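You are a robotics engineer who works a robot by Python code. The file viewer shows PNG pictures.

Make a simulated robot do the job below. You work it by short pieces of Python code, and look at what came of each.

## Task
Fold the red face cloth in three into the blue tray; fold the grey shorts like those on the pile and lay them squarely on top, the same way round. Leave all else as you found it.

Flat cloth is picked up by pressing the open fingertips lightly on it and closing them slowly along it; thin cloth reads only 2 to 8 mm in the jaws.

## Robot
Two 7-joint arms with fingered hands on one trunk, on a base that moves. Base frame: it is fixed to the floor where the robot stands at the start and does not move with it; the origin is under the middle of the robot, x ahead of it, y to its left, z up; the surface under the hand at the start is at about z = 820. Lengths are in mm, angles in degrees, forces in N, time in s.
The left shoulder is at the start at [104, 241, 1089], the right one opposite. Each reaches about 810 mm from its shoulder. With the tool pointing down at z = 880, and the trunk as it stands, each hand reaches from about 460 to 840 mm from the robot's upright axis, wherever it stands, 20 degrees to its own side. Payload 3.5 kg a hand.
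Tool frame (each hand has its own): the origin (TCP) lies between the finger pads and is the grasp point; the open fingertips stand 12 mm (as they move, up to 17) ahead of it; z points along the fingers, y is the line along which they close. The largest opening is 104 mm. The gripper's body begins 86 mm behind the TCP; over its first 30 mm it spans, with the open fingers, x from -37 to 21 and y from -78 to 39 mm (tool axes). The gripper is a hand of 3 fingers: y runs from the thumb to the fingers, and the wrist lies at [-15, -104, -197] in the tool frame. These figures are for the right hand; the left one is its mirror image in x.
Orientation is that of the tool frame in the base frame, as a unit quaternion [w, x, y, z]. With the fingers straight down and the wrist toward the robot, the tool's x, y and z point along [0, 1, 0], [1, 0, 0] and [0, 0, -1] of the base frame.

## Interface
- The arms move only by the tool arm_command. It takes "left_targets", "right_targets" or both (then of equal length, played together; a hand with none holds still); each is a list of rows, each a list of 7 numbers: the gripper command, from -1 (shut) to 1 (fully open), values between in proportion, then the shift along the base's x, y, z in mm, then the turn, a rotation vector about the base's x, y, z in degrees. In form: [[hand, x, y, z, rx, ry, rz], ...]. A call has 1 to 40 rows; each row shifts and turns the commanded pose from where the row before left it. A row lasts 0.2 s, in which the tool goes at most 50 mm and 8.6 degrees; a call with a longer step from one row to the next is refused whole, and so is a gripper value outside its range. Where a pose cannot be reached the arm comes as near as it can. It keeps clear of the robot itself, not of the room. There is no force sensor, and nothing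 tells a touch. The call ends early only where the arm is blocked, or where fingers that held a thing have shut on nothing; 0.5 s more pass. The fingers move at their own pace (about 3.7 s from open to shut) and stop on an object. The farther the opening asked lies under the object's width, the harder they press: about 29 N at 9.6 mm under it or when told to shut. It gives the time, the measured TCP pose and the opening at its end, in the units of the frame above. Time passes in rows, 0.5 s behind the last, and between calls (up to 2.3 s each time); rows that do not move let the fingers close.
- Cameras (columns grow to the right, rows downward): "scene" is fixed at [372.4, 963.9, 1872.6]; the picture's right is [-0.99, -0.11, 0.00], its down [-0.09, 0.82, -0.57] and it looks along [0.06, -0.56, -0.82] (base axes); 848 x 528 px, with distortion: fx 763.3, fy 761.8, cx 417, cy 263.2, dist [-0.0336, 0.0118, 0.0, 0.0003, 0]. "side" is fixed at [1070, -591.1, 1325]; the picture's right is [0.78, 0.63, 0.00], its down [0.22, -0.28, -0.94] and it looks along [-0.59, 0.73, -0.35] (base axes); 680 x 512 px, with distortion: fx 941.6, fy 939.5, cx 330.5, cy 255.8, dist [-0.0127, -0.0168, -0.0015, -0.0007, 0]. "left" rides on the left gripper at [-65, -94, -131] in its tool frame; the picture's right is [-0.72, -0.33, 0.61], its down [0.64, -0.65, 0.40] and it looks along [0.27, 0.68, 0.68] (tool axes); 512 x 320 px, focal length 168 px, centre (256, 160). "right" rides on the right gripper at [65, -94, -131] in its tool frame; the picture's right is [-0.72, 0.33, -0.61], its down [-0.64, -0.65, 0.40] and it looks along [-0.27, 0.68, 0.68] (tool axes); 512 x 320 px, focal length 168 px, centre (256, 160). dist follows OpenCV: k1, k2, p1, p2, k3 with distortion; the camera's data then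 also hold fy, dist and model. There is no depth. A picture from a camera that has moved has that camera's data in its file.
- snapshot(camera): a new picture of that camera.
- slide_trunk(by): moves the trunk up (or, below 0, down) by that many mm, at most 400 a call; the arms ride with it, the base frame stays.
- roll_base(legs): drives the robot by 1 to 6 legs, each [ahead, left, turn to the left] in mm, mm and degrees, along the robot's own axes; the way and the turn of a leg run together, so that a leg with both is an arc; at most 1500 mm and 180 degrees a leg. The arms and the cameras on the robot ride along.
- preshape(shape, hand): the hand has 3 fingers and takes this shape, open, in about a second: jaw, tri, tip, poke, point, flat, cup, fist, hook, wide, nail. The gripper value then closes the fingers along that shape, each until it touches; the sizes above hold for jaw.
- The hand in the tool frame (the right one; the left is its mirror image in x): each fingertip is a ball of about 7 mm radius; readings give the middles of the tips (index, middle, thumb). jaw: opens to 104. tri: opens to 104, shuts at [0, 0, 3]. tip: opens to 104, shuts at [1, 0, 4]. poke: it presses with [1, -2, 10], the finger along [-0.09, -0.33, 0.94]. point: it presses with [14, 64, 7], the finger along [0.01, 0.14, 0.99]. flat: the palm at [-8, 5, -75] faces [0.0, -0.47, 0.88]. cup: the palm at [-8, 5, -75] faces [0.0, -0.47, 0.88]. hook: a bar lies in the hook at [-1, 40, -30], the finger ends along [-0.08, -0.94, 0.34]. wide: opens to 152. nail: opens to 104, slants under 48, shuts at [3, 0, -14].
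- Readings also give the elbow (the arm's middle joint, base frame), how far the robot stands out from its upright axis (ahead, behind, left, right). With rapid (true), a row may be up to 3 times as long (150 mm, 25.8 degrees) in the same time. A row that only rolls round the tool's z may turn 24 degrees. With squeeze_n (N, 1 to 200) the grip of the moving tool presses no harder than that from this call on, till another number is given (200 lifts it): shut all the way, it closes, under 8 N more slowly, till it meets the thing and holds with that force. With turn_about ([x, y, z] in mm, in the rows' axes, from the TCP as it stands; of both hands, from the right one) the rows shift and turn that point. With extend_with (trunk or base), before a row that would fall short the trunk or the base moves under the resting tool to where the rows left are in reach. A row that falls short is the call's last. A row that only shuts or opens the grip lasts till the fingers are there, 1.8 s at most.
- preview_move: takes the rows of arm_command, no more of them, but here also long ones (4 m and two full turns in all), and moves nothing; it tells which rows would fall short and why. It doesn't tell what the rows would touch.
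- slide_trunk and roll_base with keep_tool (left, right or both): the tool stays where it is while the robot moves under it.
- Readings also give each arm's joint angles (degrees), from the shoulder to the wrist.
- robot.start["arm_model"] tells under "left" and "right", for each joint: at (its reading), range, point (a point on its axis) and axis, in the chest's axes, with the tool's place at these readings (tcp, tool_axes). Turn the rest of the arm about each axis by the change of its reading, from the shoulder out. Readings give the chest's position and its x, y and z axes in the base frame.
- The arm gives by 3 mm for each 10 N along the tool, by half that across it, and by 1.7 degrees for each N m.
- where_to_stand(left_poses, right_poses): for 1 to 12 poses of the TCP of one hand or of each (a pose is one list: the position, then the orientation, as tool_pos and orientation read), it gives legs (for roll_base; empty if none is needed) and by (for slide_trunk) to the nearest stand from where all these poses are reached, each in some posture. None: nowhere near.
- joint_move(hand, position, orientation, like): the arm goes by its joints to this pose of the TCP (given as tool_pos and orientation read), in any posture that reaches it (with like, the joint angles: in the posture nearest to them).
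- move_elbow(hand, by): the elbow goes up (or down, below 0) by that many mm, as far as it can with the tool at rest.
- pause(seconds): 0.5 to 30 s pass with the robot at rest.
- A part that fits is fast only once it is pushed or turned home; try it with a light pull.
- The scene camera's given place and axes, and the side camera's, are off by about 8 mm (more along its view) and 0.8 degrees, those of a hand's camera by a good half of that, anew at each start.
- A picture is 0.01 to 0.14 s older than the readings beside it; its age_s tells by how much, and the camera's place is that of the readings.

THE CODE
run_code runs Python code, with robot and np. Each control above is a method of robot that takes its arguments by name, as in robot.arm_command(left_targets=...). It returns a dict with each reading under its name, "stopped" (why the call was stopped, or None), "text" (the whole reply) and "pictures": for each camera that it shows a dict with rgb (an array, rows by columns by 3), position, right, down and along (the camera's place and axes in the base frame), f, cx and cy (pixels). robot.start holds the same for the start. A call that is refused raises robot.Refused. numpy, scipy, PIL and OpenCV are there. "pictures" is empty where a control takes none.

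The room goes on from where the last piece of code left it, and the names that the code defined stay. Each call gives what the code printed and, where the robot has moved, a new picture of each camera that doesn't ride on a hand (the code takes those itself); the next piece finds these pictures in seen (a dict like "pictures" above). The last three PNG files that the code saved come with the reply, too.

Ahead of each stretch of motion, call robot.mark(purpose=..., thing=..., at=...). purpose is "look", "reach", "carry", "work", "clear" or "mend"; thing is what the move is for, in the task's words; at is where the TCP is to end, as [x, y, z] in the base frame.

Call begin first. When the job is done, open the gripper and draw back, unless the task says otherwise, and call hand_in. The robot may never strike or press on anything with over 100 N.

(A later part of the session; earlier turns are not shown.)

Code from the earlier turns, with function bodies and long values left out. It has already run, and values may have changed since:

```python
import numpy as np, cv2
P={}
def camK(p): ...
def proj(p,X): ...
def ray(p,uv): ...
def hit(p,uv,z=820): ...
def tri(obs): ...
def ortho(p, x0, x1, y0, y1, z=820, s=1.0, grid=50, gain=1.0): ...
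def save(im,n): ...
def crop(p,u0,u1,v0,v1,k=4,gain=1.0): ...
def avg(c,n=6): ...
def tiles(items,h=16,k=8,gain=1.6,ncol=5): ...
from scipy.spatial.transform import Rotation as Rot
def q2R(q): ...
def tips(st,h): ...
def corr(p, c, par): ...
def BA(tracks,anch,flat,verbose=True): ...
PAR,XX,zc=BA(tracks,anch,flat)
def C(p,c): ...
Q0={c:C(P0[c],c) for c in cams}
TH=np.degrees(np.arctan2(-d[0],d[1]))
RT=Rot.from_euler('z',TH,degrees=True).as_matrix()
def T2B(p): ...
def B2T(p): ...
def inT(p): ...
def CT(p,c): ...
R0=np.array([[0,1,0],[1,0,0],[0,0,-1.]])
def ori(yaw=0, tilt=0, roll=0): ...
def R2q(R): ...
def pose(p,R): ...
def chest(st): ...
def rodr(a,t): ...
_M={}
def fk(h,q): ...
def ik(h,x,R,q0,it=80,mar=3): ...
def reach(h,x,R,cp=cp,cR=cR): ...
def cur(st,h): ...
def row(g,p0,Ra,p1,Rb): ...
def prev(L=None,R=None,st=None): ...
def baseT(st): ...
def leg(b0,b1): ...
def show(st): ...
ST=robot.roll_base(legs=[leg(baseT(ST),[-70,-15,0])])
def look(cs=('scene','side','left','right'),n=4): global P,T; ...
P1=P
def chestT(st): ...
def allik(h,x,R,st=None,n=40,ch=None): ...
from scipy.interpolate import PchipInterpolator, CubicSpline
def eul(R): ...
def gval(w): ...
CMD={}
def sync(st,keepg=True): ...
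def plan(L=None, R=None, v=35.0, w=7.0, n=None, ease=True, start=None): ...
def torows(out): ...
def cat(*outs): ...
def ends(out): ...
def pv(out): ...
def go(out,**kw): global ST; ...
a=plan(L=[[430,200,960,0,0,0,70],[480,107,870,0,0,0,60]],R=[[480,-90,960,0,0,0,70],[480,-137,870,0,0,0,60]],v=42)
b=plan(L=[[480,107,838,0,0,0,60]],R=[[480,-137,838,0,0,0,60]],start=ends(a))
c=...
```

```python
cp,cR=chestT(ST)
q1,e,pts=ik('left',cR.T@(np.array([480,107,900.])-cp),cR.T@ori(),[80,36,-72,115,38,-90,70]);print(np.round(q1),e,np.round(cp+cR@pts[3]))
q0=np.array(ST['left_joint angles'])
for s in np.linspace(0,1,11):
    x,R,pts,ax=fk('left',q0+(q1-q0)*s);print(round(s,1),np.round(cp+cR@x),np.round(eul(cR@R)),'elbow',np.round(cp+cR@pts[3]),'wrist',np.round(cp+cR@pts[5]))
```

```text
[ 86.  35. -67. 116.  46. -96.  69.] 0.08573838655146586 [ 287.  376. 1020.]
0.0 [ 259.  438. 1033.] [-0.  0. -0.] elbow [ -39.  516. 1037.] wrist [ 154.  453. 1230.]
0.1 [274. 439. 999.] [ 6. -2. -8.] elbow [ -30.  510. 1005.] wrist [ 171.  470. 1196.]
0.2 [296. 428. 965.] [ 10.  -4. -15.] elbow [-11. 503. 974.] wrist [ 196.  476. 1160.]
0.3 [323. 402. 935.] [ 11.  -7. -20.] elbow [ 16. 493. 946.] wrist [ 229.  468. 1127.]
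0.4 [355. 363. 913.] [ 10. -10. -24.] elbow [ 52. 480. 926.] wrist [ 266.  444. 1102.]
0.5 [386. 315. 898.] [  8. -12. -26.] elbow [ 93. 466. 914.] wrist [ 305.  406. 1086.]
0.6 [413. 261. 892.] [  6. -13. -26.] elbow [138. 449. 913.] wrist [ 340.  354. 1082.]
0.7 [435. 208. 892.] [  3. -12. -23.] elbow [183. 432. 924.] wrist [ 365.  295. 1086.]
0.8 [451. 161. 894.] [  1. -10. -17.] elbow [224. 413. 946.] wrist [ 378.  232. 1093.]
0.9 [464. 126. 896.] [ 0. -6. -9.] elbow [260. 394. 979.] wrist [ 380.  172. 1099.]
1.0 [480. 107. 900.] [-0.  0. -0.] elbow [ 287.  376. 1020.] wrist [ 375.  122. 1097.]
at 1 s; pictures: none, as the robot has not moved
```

```python
robot.mark(purpose='reach',thing='red face cloth',at=[float(a) for a in T2B([480,-137,838])])
l=CMD['left'].copy();l[6]=60
go(plan(L=[l],R=[[481,-95,960,0,0,0,75],[480,-137,895,0,0,0,60]],v=40))
ps=pose([480,107,895],ori())
robot.mark(purpose='reach',thing='red face cloth',at=[float(a) for a in T2B([480,107,838])])
ST=robot.joint_move(hand='left',position=ps[:3],orientation=ps[3:],like=[86,35,-67,116,46,-96,69]);show(ST);sync(ST)
look();P2=P;ST2=ST
save(np.hstack([crop(P['left'],0,512,0,320,k=1.5,gain=1.4),crop(P['right'],0,512,0,320,k=1.5,gain=1.4)]),'a.png')
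```

```text
Traceback (most recent call last):
  File "code15", line 4, in <module>
    go(plan(L=[l],R=[[481,-95,960,0,0,0,75],[480,-137,895,0,0,0,60]],v=40))
       ~~~~^^^^^^^^^^^^^^^^^^^^^^^^^^^^^^^^^^^^^^^^^^^^^^^^^^^^^^^^^^^^^^^
  File "code13", line 25, in plan
    out={h:PchipInterpolator(t,a,axis=0)(s) for h,a in W.items()}
           ~~~~~~~~~~~~~~~~~^^^^^^^^^^^^
ValueError: The length of `y` along `axis`=0 doesn't match the length of `x`
at 1 s; pictures: none, as the robot has not moved
```

```python
robot.mark(purpose='reach',thing='red face cloth',at=[float(a) for a in T2B([480,-137,838])])
l=CMD['left'].copy();l[6]=60;l1=l.copy();l1[6]=75
go(plan(L=[l1,l],R=[[481,-95,960,0,0,0,75],[480,-137,895,0,0,0,60]],v=40))
ps=pose([480,107,895],ori())
robot.mark(purpose='reach',thing='red face cloth',at=[float(a) for a in T2B([480,107,838])])
ST=robot.joint_move(hand='left',position=ps[:3],orientation=ps[3:],like=[86,35,-67,116,46,-96,69]);show(ST);sync(ST)
look();P2=P;ST2=ST
save(np.hstack([crop(P['left'],0,512,0,320,k=1.5,gain=1.4),crop(P['right'],0,512,0,320,k=1.5,gain=1.4)]),'a.png')
```

```text
t 3.6 stopped None base [-68.2 -12.6  -0.1] chest [16.0, -11.6, 1094.7] pitch 13.5
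  left [ 259.2  437.9 1032.4] yaw/tilt/roll [-0.   0.2 -0. ] w 61.8 q [-38.1, 67.5, 97.6, 131.2, 95.5, -96.9, 19.0] elb [ -39.  516. 1038.] 
     tips [[-6.0, 37.5, 3.8], [11.6, 38.0, 4.5], [-0.2, -36.6, 2.7]] tipz [1028.7 1028.  1029.6]
  right [ 480.6 -136.9  894.3] yaw/tilt/roll [0.1 0.  0.2] w 62.7 q [100.9, 38.1, -86.6, 115.7, 52.7, -84.5, 78.6] elb [ 288. -418. 1080.] 
     tips [[5.7, 37.6, 3.5], [-10.5, 36.3, 3.5], [-0.2, -38.6, 3.5]] tipz [890.8 890.8 890.8]
  err left [ 0.   0.1 -0.3]
  err right [ 0.6  0.1 -0.7]
t 8.3 stopped None base [-68.2 -12.6  -0.1] chest [16.2, -11.6, 1094.1] pitch 13.6
  left [479.1 107.  895.4] yaw/tilt/roll [ 0.1 -0.   0. ] w 61.5 q [86.4, 35.1, -69.2, 115.9, 45.7, -94.9, 70.6] elb [ 287.  377. 1022.] 
     tips [[-6.5, 37.5, 4.1], [11.3, 37.0, 4.3], [0.3, -38.2, 3.2]] tipz [891.3 891.1 892.2]
  right [ 480.4 -136.8  894.5] yaw/tilt/roll [0.1 0.  0.2] w 60.9 q [102.1, 38.0, -87.9, 115.7, 53.3, -83.8, 79.2] elb [ 289. -418. 1084.] 
     tips [[5.7, 37.6, 3.5], [-10.5, 36.3, 3.5], [0.5, -38.2, 3.2]] tipz [891.  891.  891.3]
at 8 s; pictures: scene, side, a.png
```

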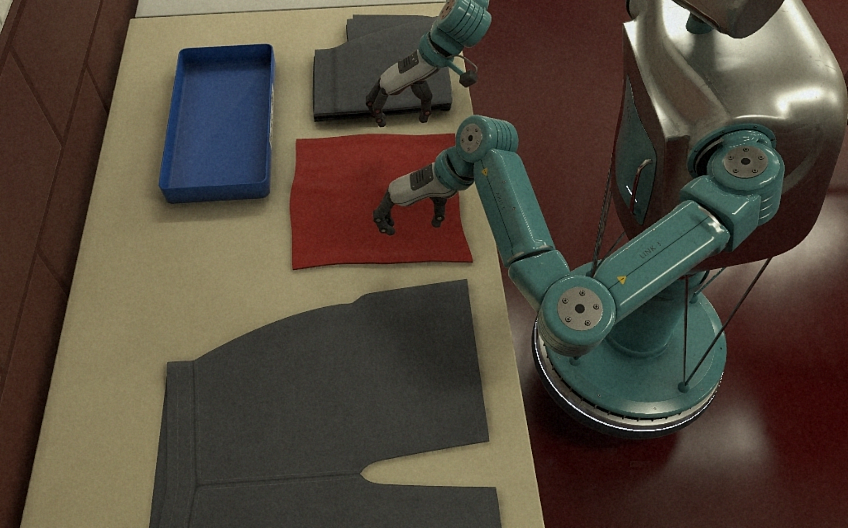

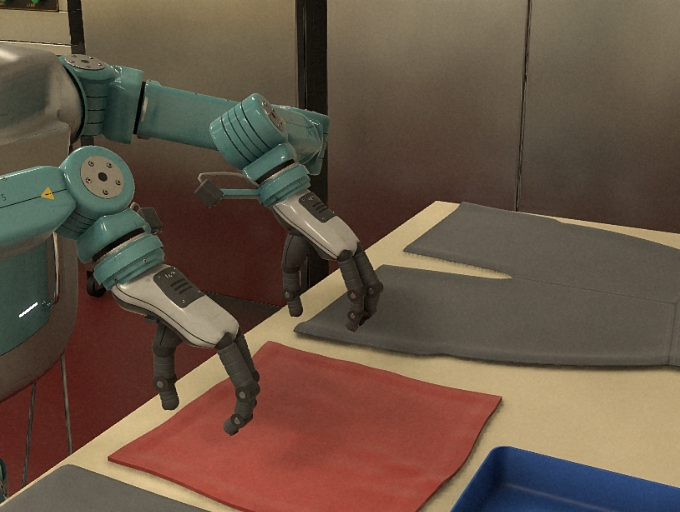

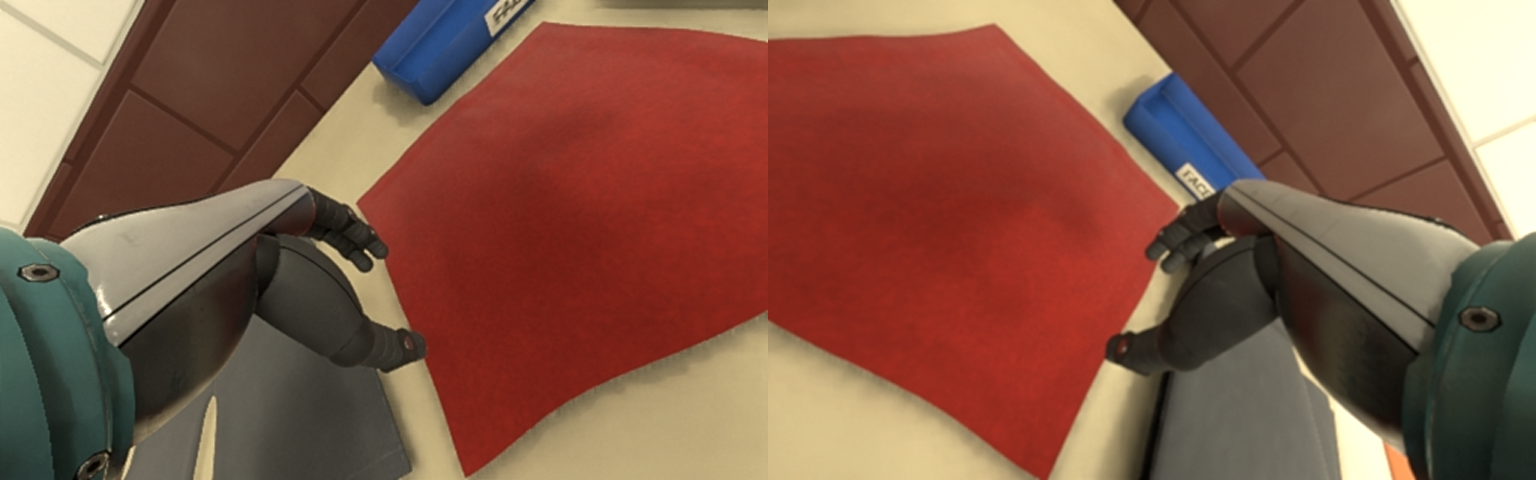

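```python
items=[]
for c,ns in(('left',['rFR','rFL','rNL']),('right',['rFL','rFR'])):
    for n in ns: items.append((P[c],tuple(proj(C(P[c],c),XX[n])),n+c[0]))
for c,ns in(('left',['rFL','wR','hemRo','crotch','hemRi']),('right',['rFL','rFR','rNR','wR'])):
    for n in ns:
        uv=proj(C(P1[c],c),XX[n])
        if 0<uv[0]<512 and 0<uv[1]<320: items.append((P1[c],tuple(uv),'1'+n+c[0]))
save(tiles(items,h=12,k=10,gain=1.5),'a.png')
save(np.hstack([ortho(T['left'],340,740,-200,200,z=825,s=1.8,gain=1.5),ortho(T['right'],340,740,-200,200,z=825,s=1.8,gain=1.5)]),'b.png')
```

```text
at 8 s; pictures: a.png, b.png
```

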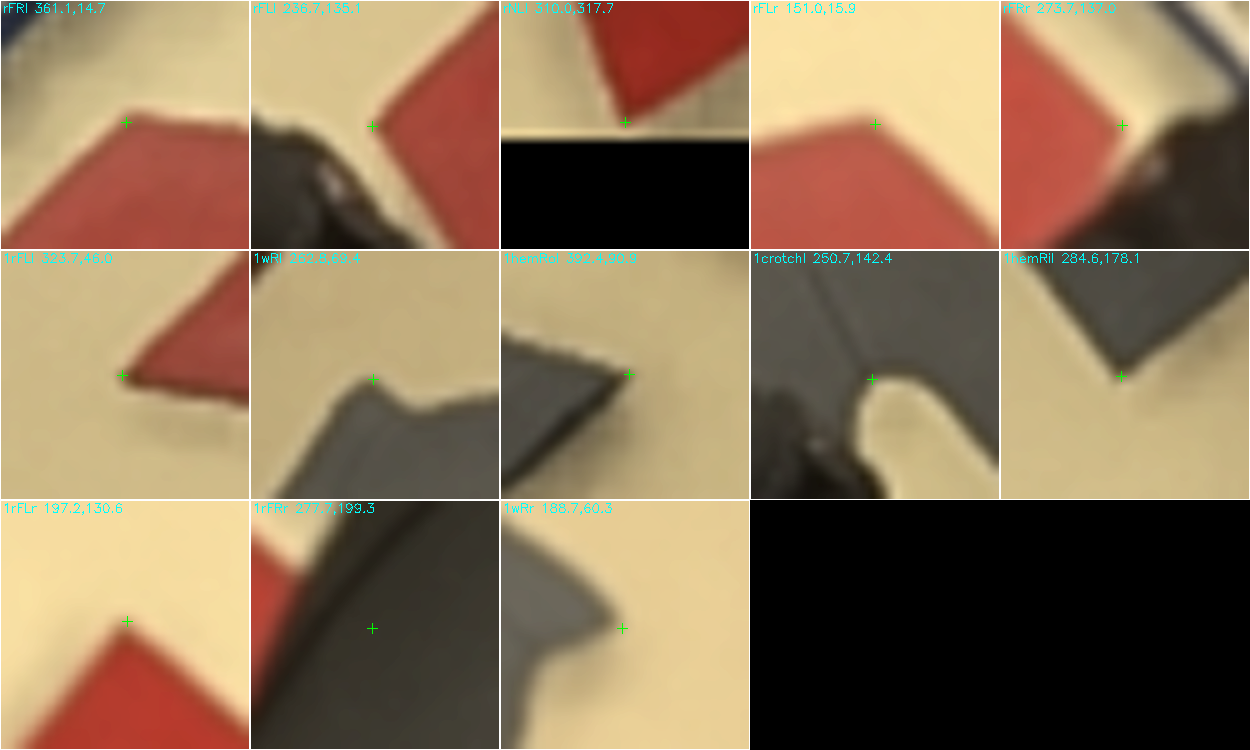

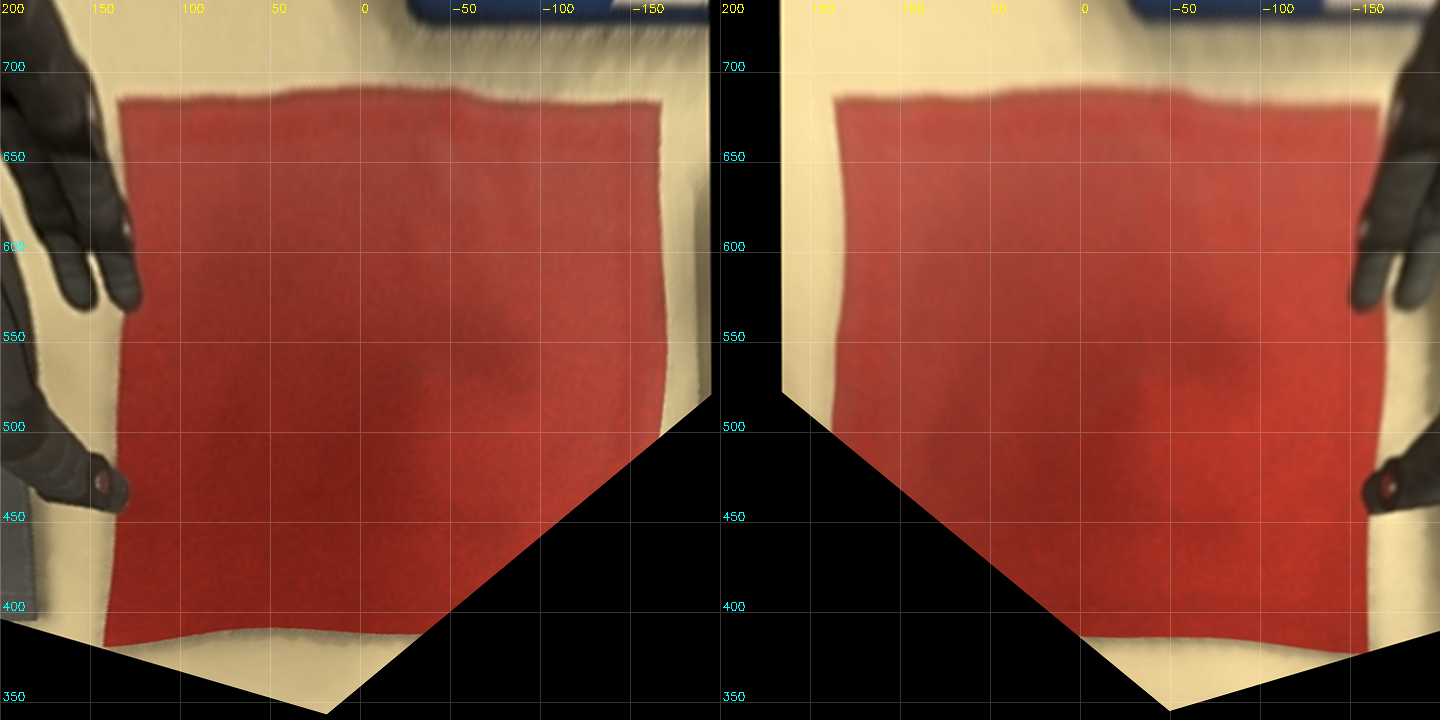

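```python
robot.mark(purpose='reach',thing='red face cloth',at=[float(a) for a in T2B([483,107,835])])
a=plan(L=[[483,107,845,0,0,0,60]],R=[[481,-137,845,0,0,0,60]],v=25,ease=False)
b=plan(L=[[483,107,835,0,0,0,60]],R=[[481,-137,835,0,0,0,60]],v=5,start=ends(a),ease=False)
go(cat(a,b))
def hands(k=1.5,gain=1.4,name='a.png'):
    save(np.hstack([crop(P['left'],0,512,0,320,k=k,gain=gain),crop(P['right'],0,512,0,320,k=k,gain=gain)]),name)
look();hands()
save(crop(P['side'],100,420,320,500,k=4,gain=1.3),'b.png')
```

```text
t 9.5 stopped None base [-68.2 -12.6  -0.1] chest [16.3, -11.6, 1093.5] pitch 13.6
  left [484.  107.3 835.4] yaw/tilt/roll [ 0.1 -0.   0. ] w 61.5 q [80.9, 35.7, -74.0, 113.7, 38.7, -88.1, 71.9] elb [277. 380. 996.] 
     tips [[-6.5, 37.5, 4.1], [11.3, 37.0, 4.3], [0.3, -38.2, 3.2]] tipz [831.3 831.1 832.2]
  right [ 480.6 -136.9  836. ] yaw/tilt/roll [0.1 0.1 0.1] w 60.9 q [95.4, 37.8, -91.2, 114.7, 44.9, -79.9, 81.5] elb [ 287. -417. 1052.] 
     tips [[5.7, 37.6, 3.5], [-10.5, 36.3, 3.5], [0.5, -38.2, 3.2]] tipz [832.6 832.5 832.7]
  err left [1.  0.3 0.4]
  err right [-0.4  0.1  1. ]
at 10 s; pictures: scene, side, a.png, b.png
```

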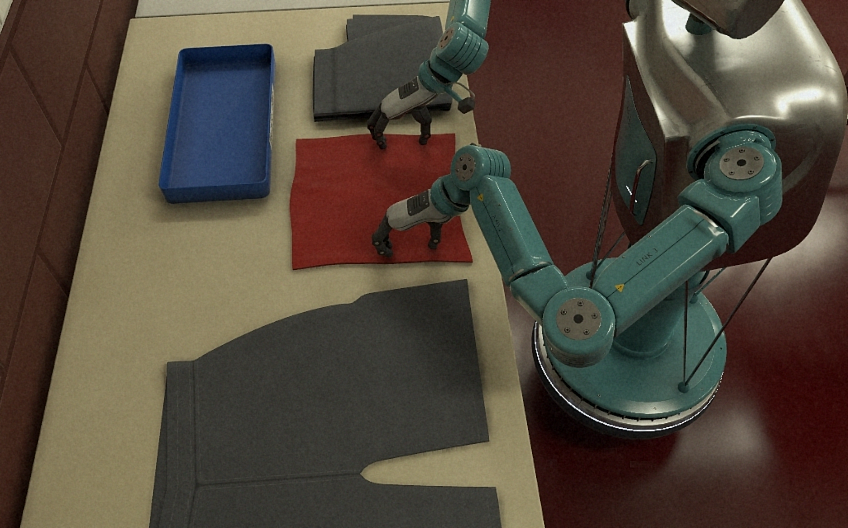

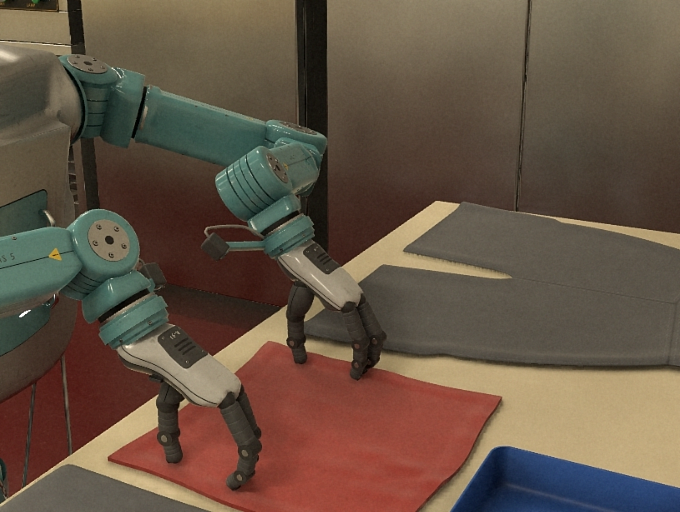

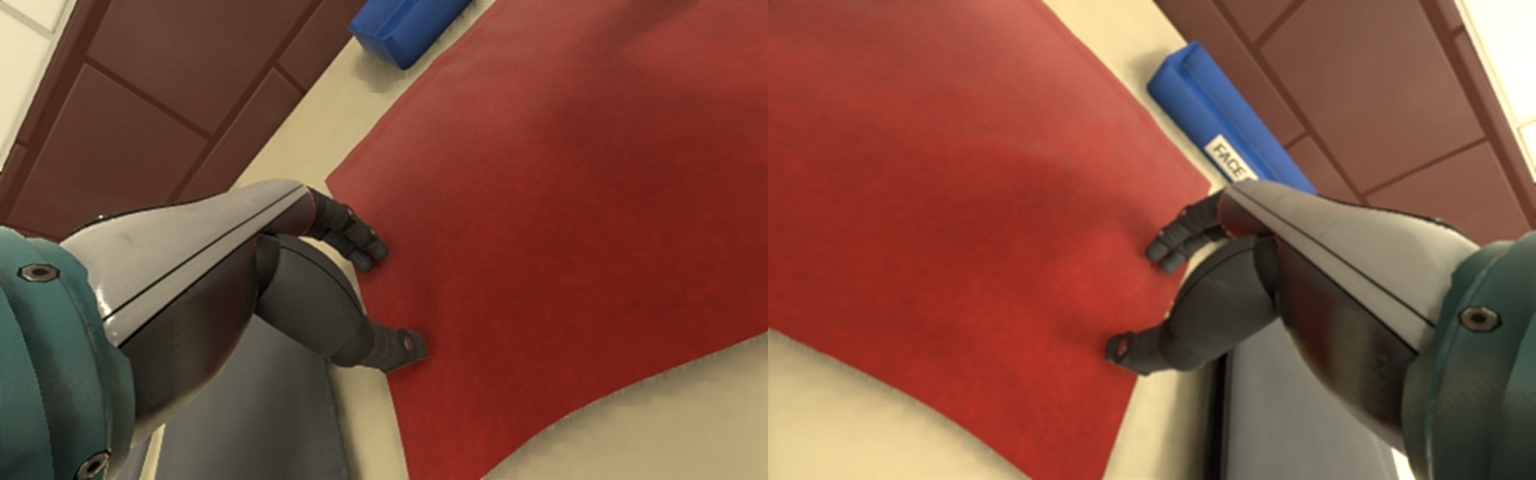

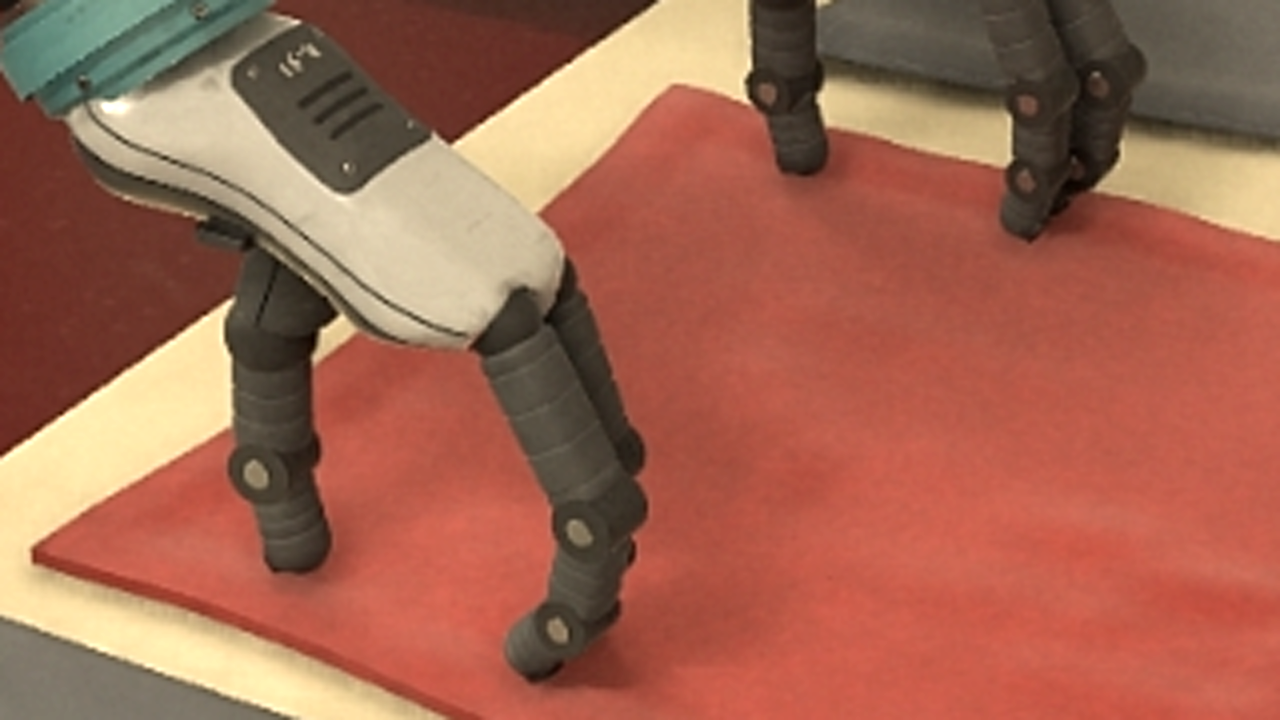

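```python
def seq(L=None,R=None,start=None):
    return {h:np.vstack([(start or CMD)[h],np.array(x,float)]) for h,x in(('left',L),('right',R)) if x is not None}
def pinch(dz,hs=('left','right'),w1=0,step=5):
    out={}
    w0=max(CMD[h][6] for h in hs);n=int(np.ceil((w0-w1)/step))
    for h in hs:
        c=CMD[h].copy();S=[c.copy()]
        d=dz[h] if isinstance(dz,dict) else dz
        if d: c[2]+=d;S.append(c.copy())
        for w in np.linspace(c[6],w1,n+1)[1:]: c[6]=w;S.append(c.copy())
        S.append(c.copy());out[h]=np.array(S)
    return out
robot.mark(purpose='work',thing='red face cloth',at=[float(a) for a in T2B([483,107,833])])
go(pinch({'left':-2.2,'right':-3}))
look();hands()
save(crop(P['side'],100,420,320,500,k=4,gain=1.3),'b.png')
```

```text
t 13.8 stopped None base [-68.2 -12.6  -0.1] chest [15.8, -11.6, 1093.5] pitch 13.6
  left [483.5 106.4 835.3] yaw/tilt/roll [ 0.1  0.1 -0.2] w 3.3 q [80.8, 35.7, -74.0, 113.7, 38.5, -88.0, 72.0] elb [277. 380. 995.] 
     tips [[-12.2, 6.7, 3.1], [9.9, 8.3, 1.8], [-1.8, -1.8, -0.7]] tipz [832.3 833.5 836. ]
  right [ 480.2 -136.1  834. ] yaw/tilt/roll [0.1 0.1 0.2] w 7.5 q [95.1, 37.7, -91.3, 114.6, 44.5, -79.7, 81.6] elb [ 287. -417. 1050.] 
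     tips [[5.6, 9.9, 3.2], [-11.4, 10.2, 2.7], [0.2, -5.1, 1.5]] tipz [830.8 831.3 832.5]
  err left [ 0.5 -0.6  2.5]
  err right [-0.8  0.9  2. ]
at 14 s; pictures: scene, side, a.png, b.png
```

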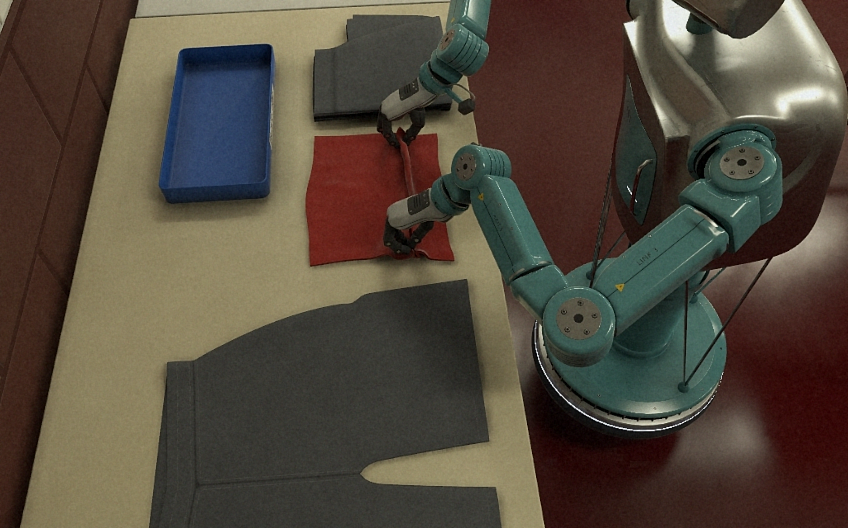

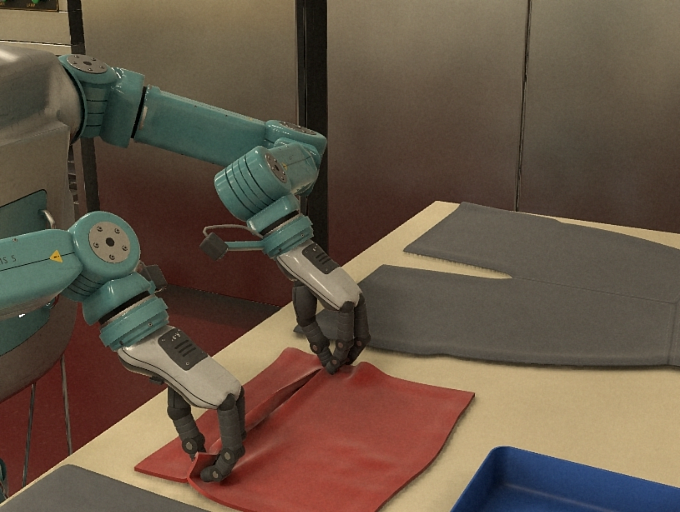

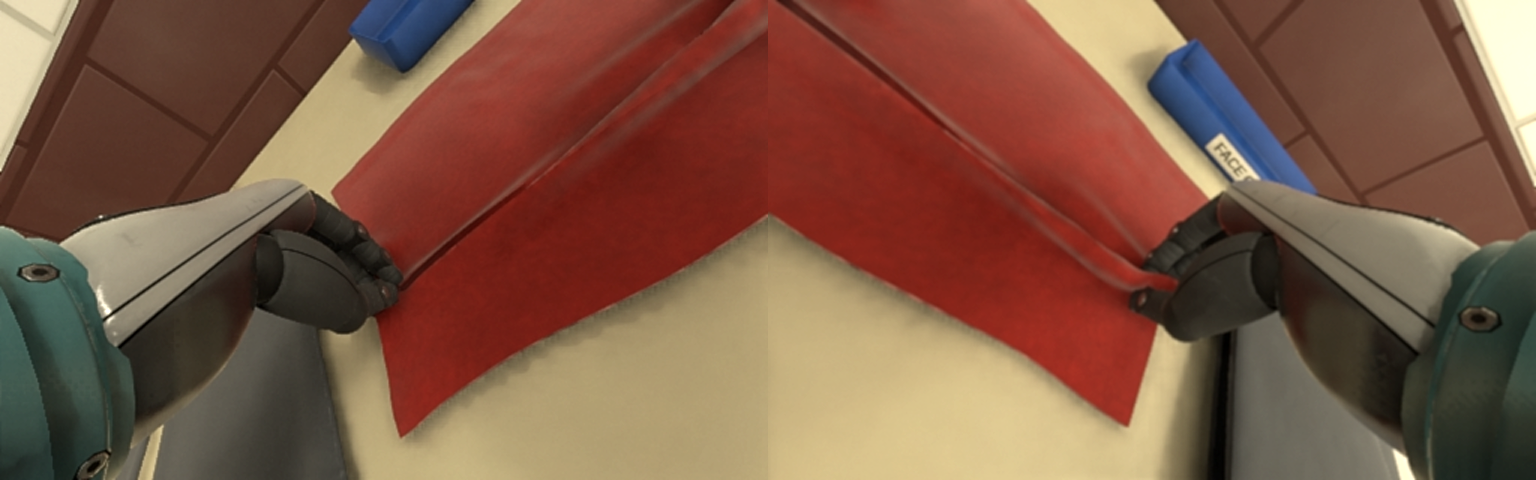

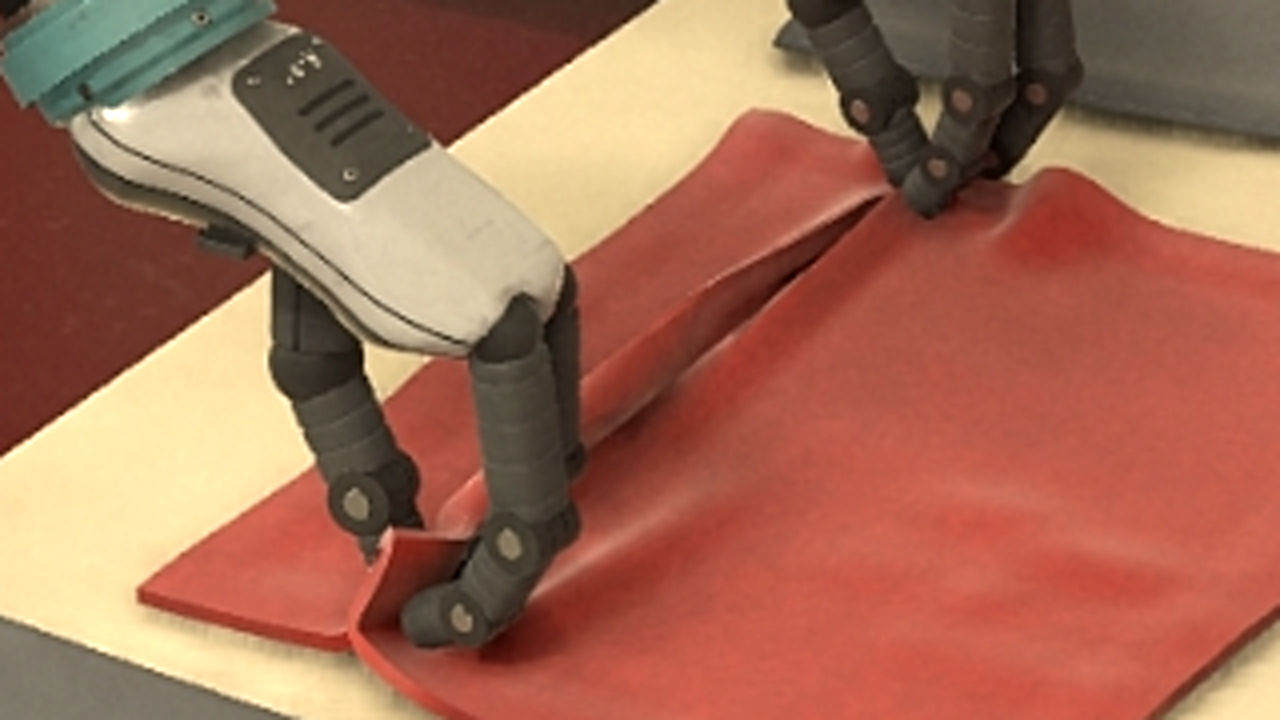

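```python
save(np.hstack([crop(P['left'],215,325,140,240,k=7,gain=2),crop(P['right'],200,310,140,240,k=7,gain=2)]),'a.png')
save(np.hstack([crop(P['side'],280,390,320,410,k=7,gain=1.6),crop(P['scene'],360,470,190,280,k=7,gain=2.2)]),'b.png')
```

```text
at 14 s; pictures: a.png, b.png
```

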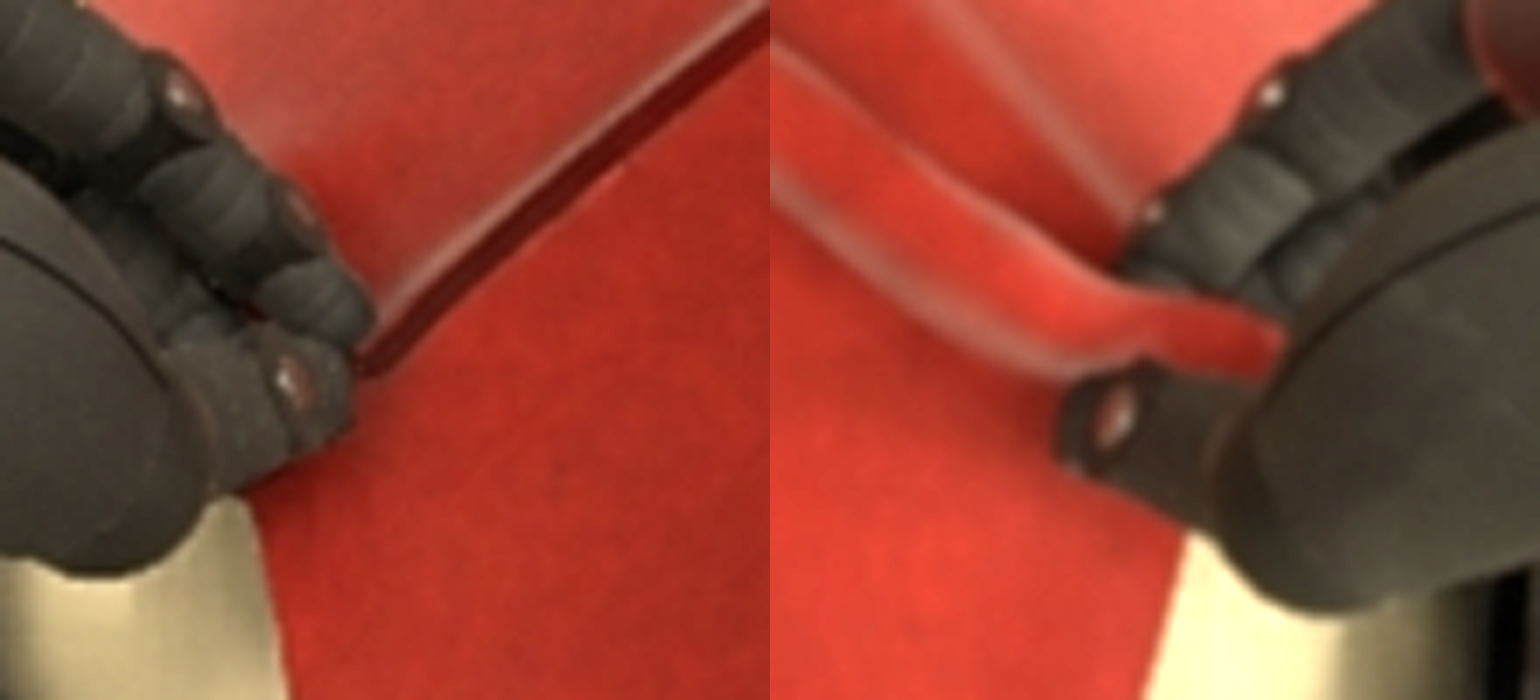

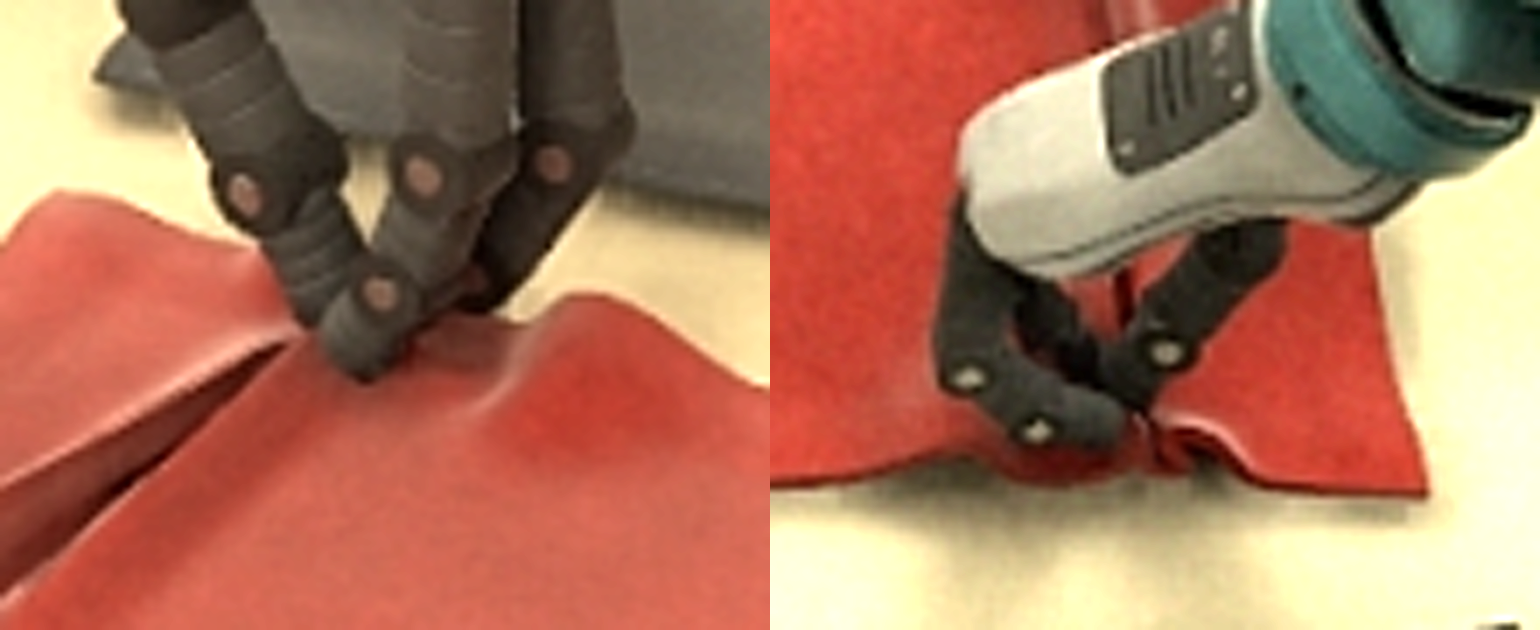

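```python
robot.mark(purpose='work',thing='red face cloth',at=[float(a) for a in T2B([490,107,858])])
go(plan(L=[[490,107,858,0,0,0,0]],R=[[488,-137,858,0,0,0,0]],v=9))
look();hands()
save(crop(P['side'],100,420,300,500,k=4,gain=1.3),'b.png')
save(crop(P['scene'],290,480,100,280,k=5,gain=2.0),'c.png')
```

```text
t 15.3 stopped None base [-68.2 -12.6  -0.1] chest [16.6, -11.5, 1093.2] pitch 13.6
  left [490.7 107.1 858. ] yaw/tilt/roll [ 0.1 -0.   0. ] w 1.5 q [83.2, 35.1, -72.0, 112.8, 41.5, -89.9, 70.2] elb [ 283.  377. 1005.] 
     tips [[-8.7, 7.6, 3.2], [10.3, 6.6, 2.7], [1.0, -1.2, -0.7]] tipz [854.8 855.3 858.7]
  right [ 488.2 -136.6  858.2] yaw/tilt/roll [-0.4  0.1 -0.3] w 6.3 q [98.5, 37.1, -90.3, 113.5, 48.3, -81.2, 80.2] elb [ 291. -413. 1065.] 
     tips [[6.1, 9.5, 3.0], [-10.8, 8.0, 2.3], [1.4, -6.8, 1.7]] tipz [855.2 856.  856.5]
  err left [0.7 0.1 0. ]
  err right [0.2 0.4 0.2]
at 15 s; pictures: scene, side, a.png, b.png, c.png
```

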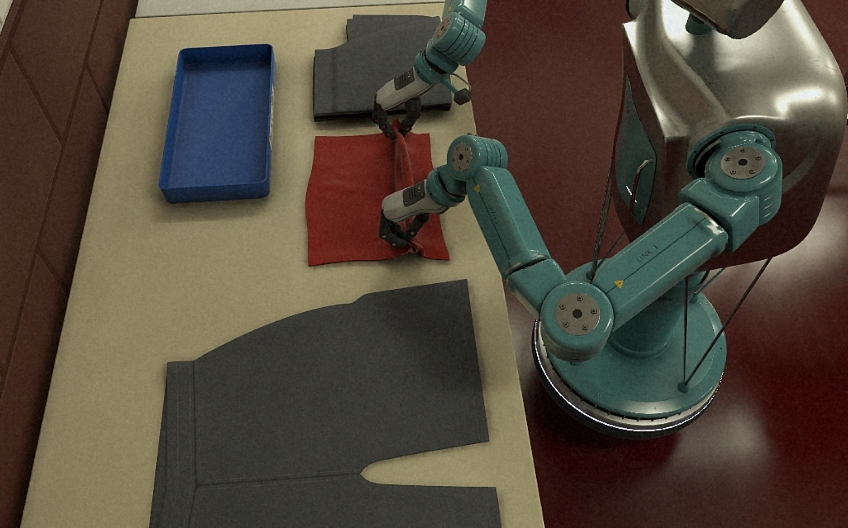

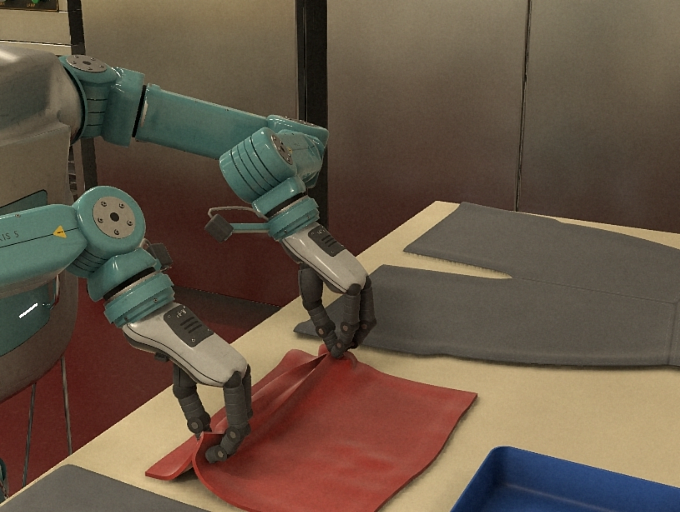

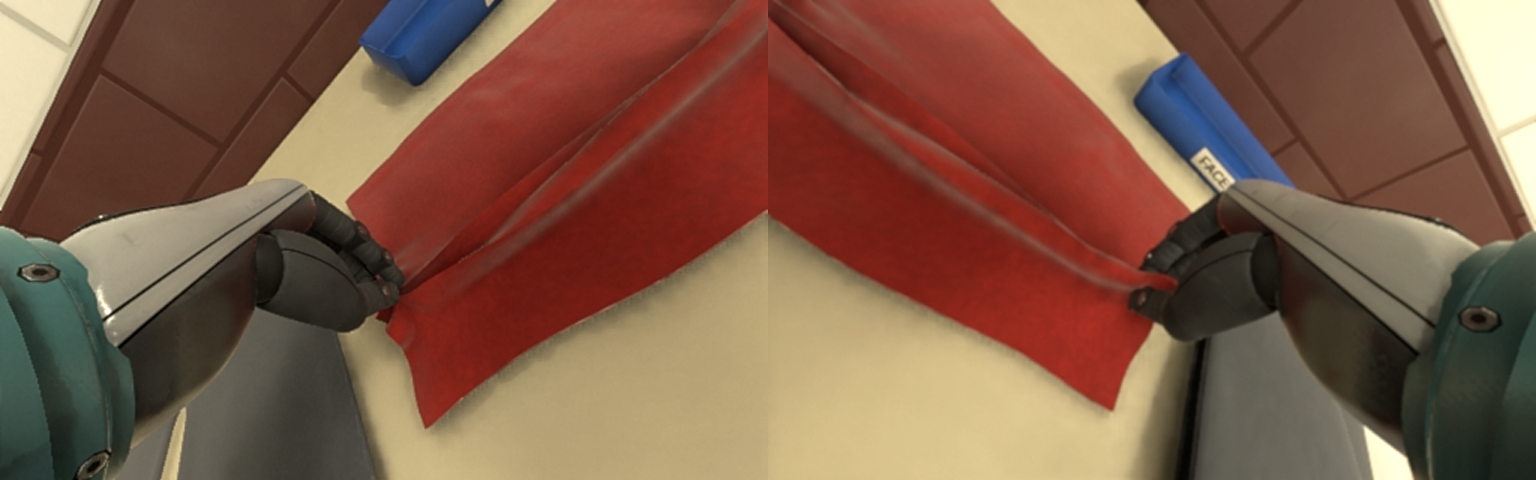

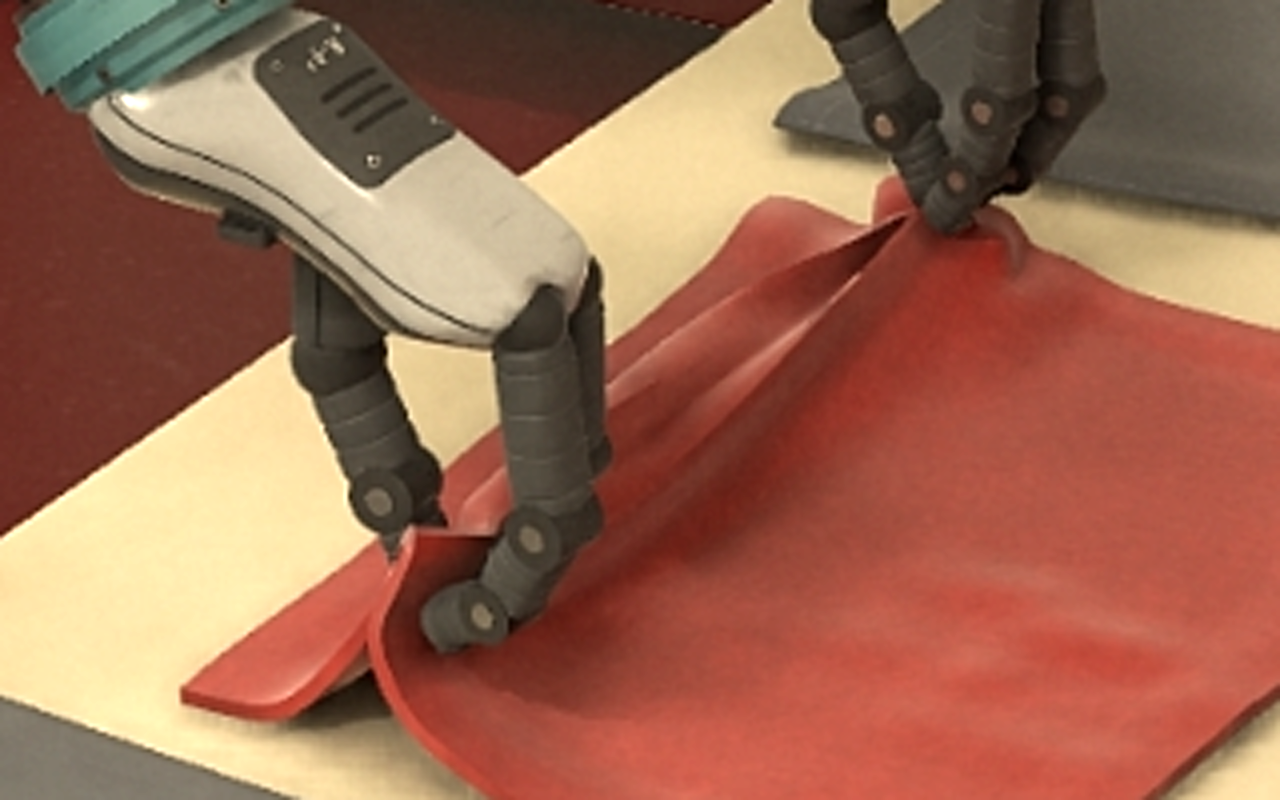

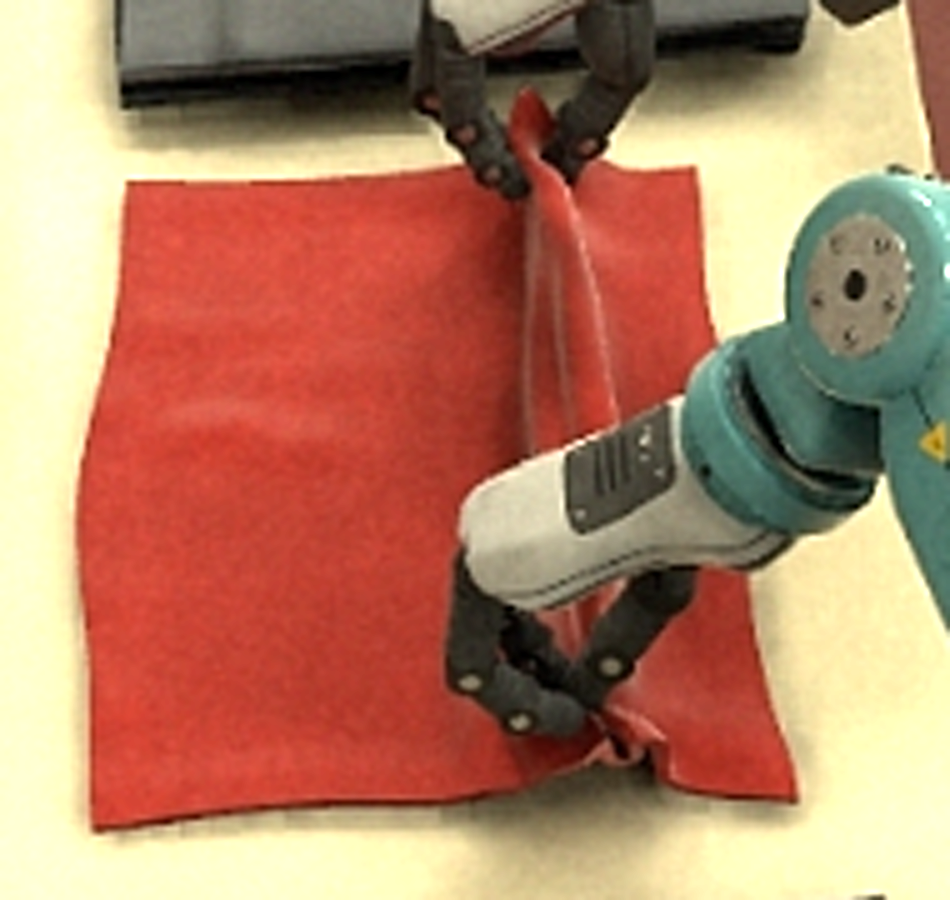

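```python
look(n=10)
save(np.hstack([crop(P['left'],215,345,130,250,k=6,gain=2),crop(P['right'],180,310,130,250,k=6,gain=2)]),'a.png')
save(np.hstack([crop(P['side'],280,390,310,400,k=7,gain=1.6),crop(P['scene'],375,448,215,275,k=10.5,gain=2.6)]),'b.png')
```

```text
at 15 s; pictures: a.png, b.png
```

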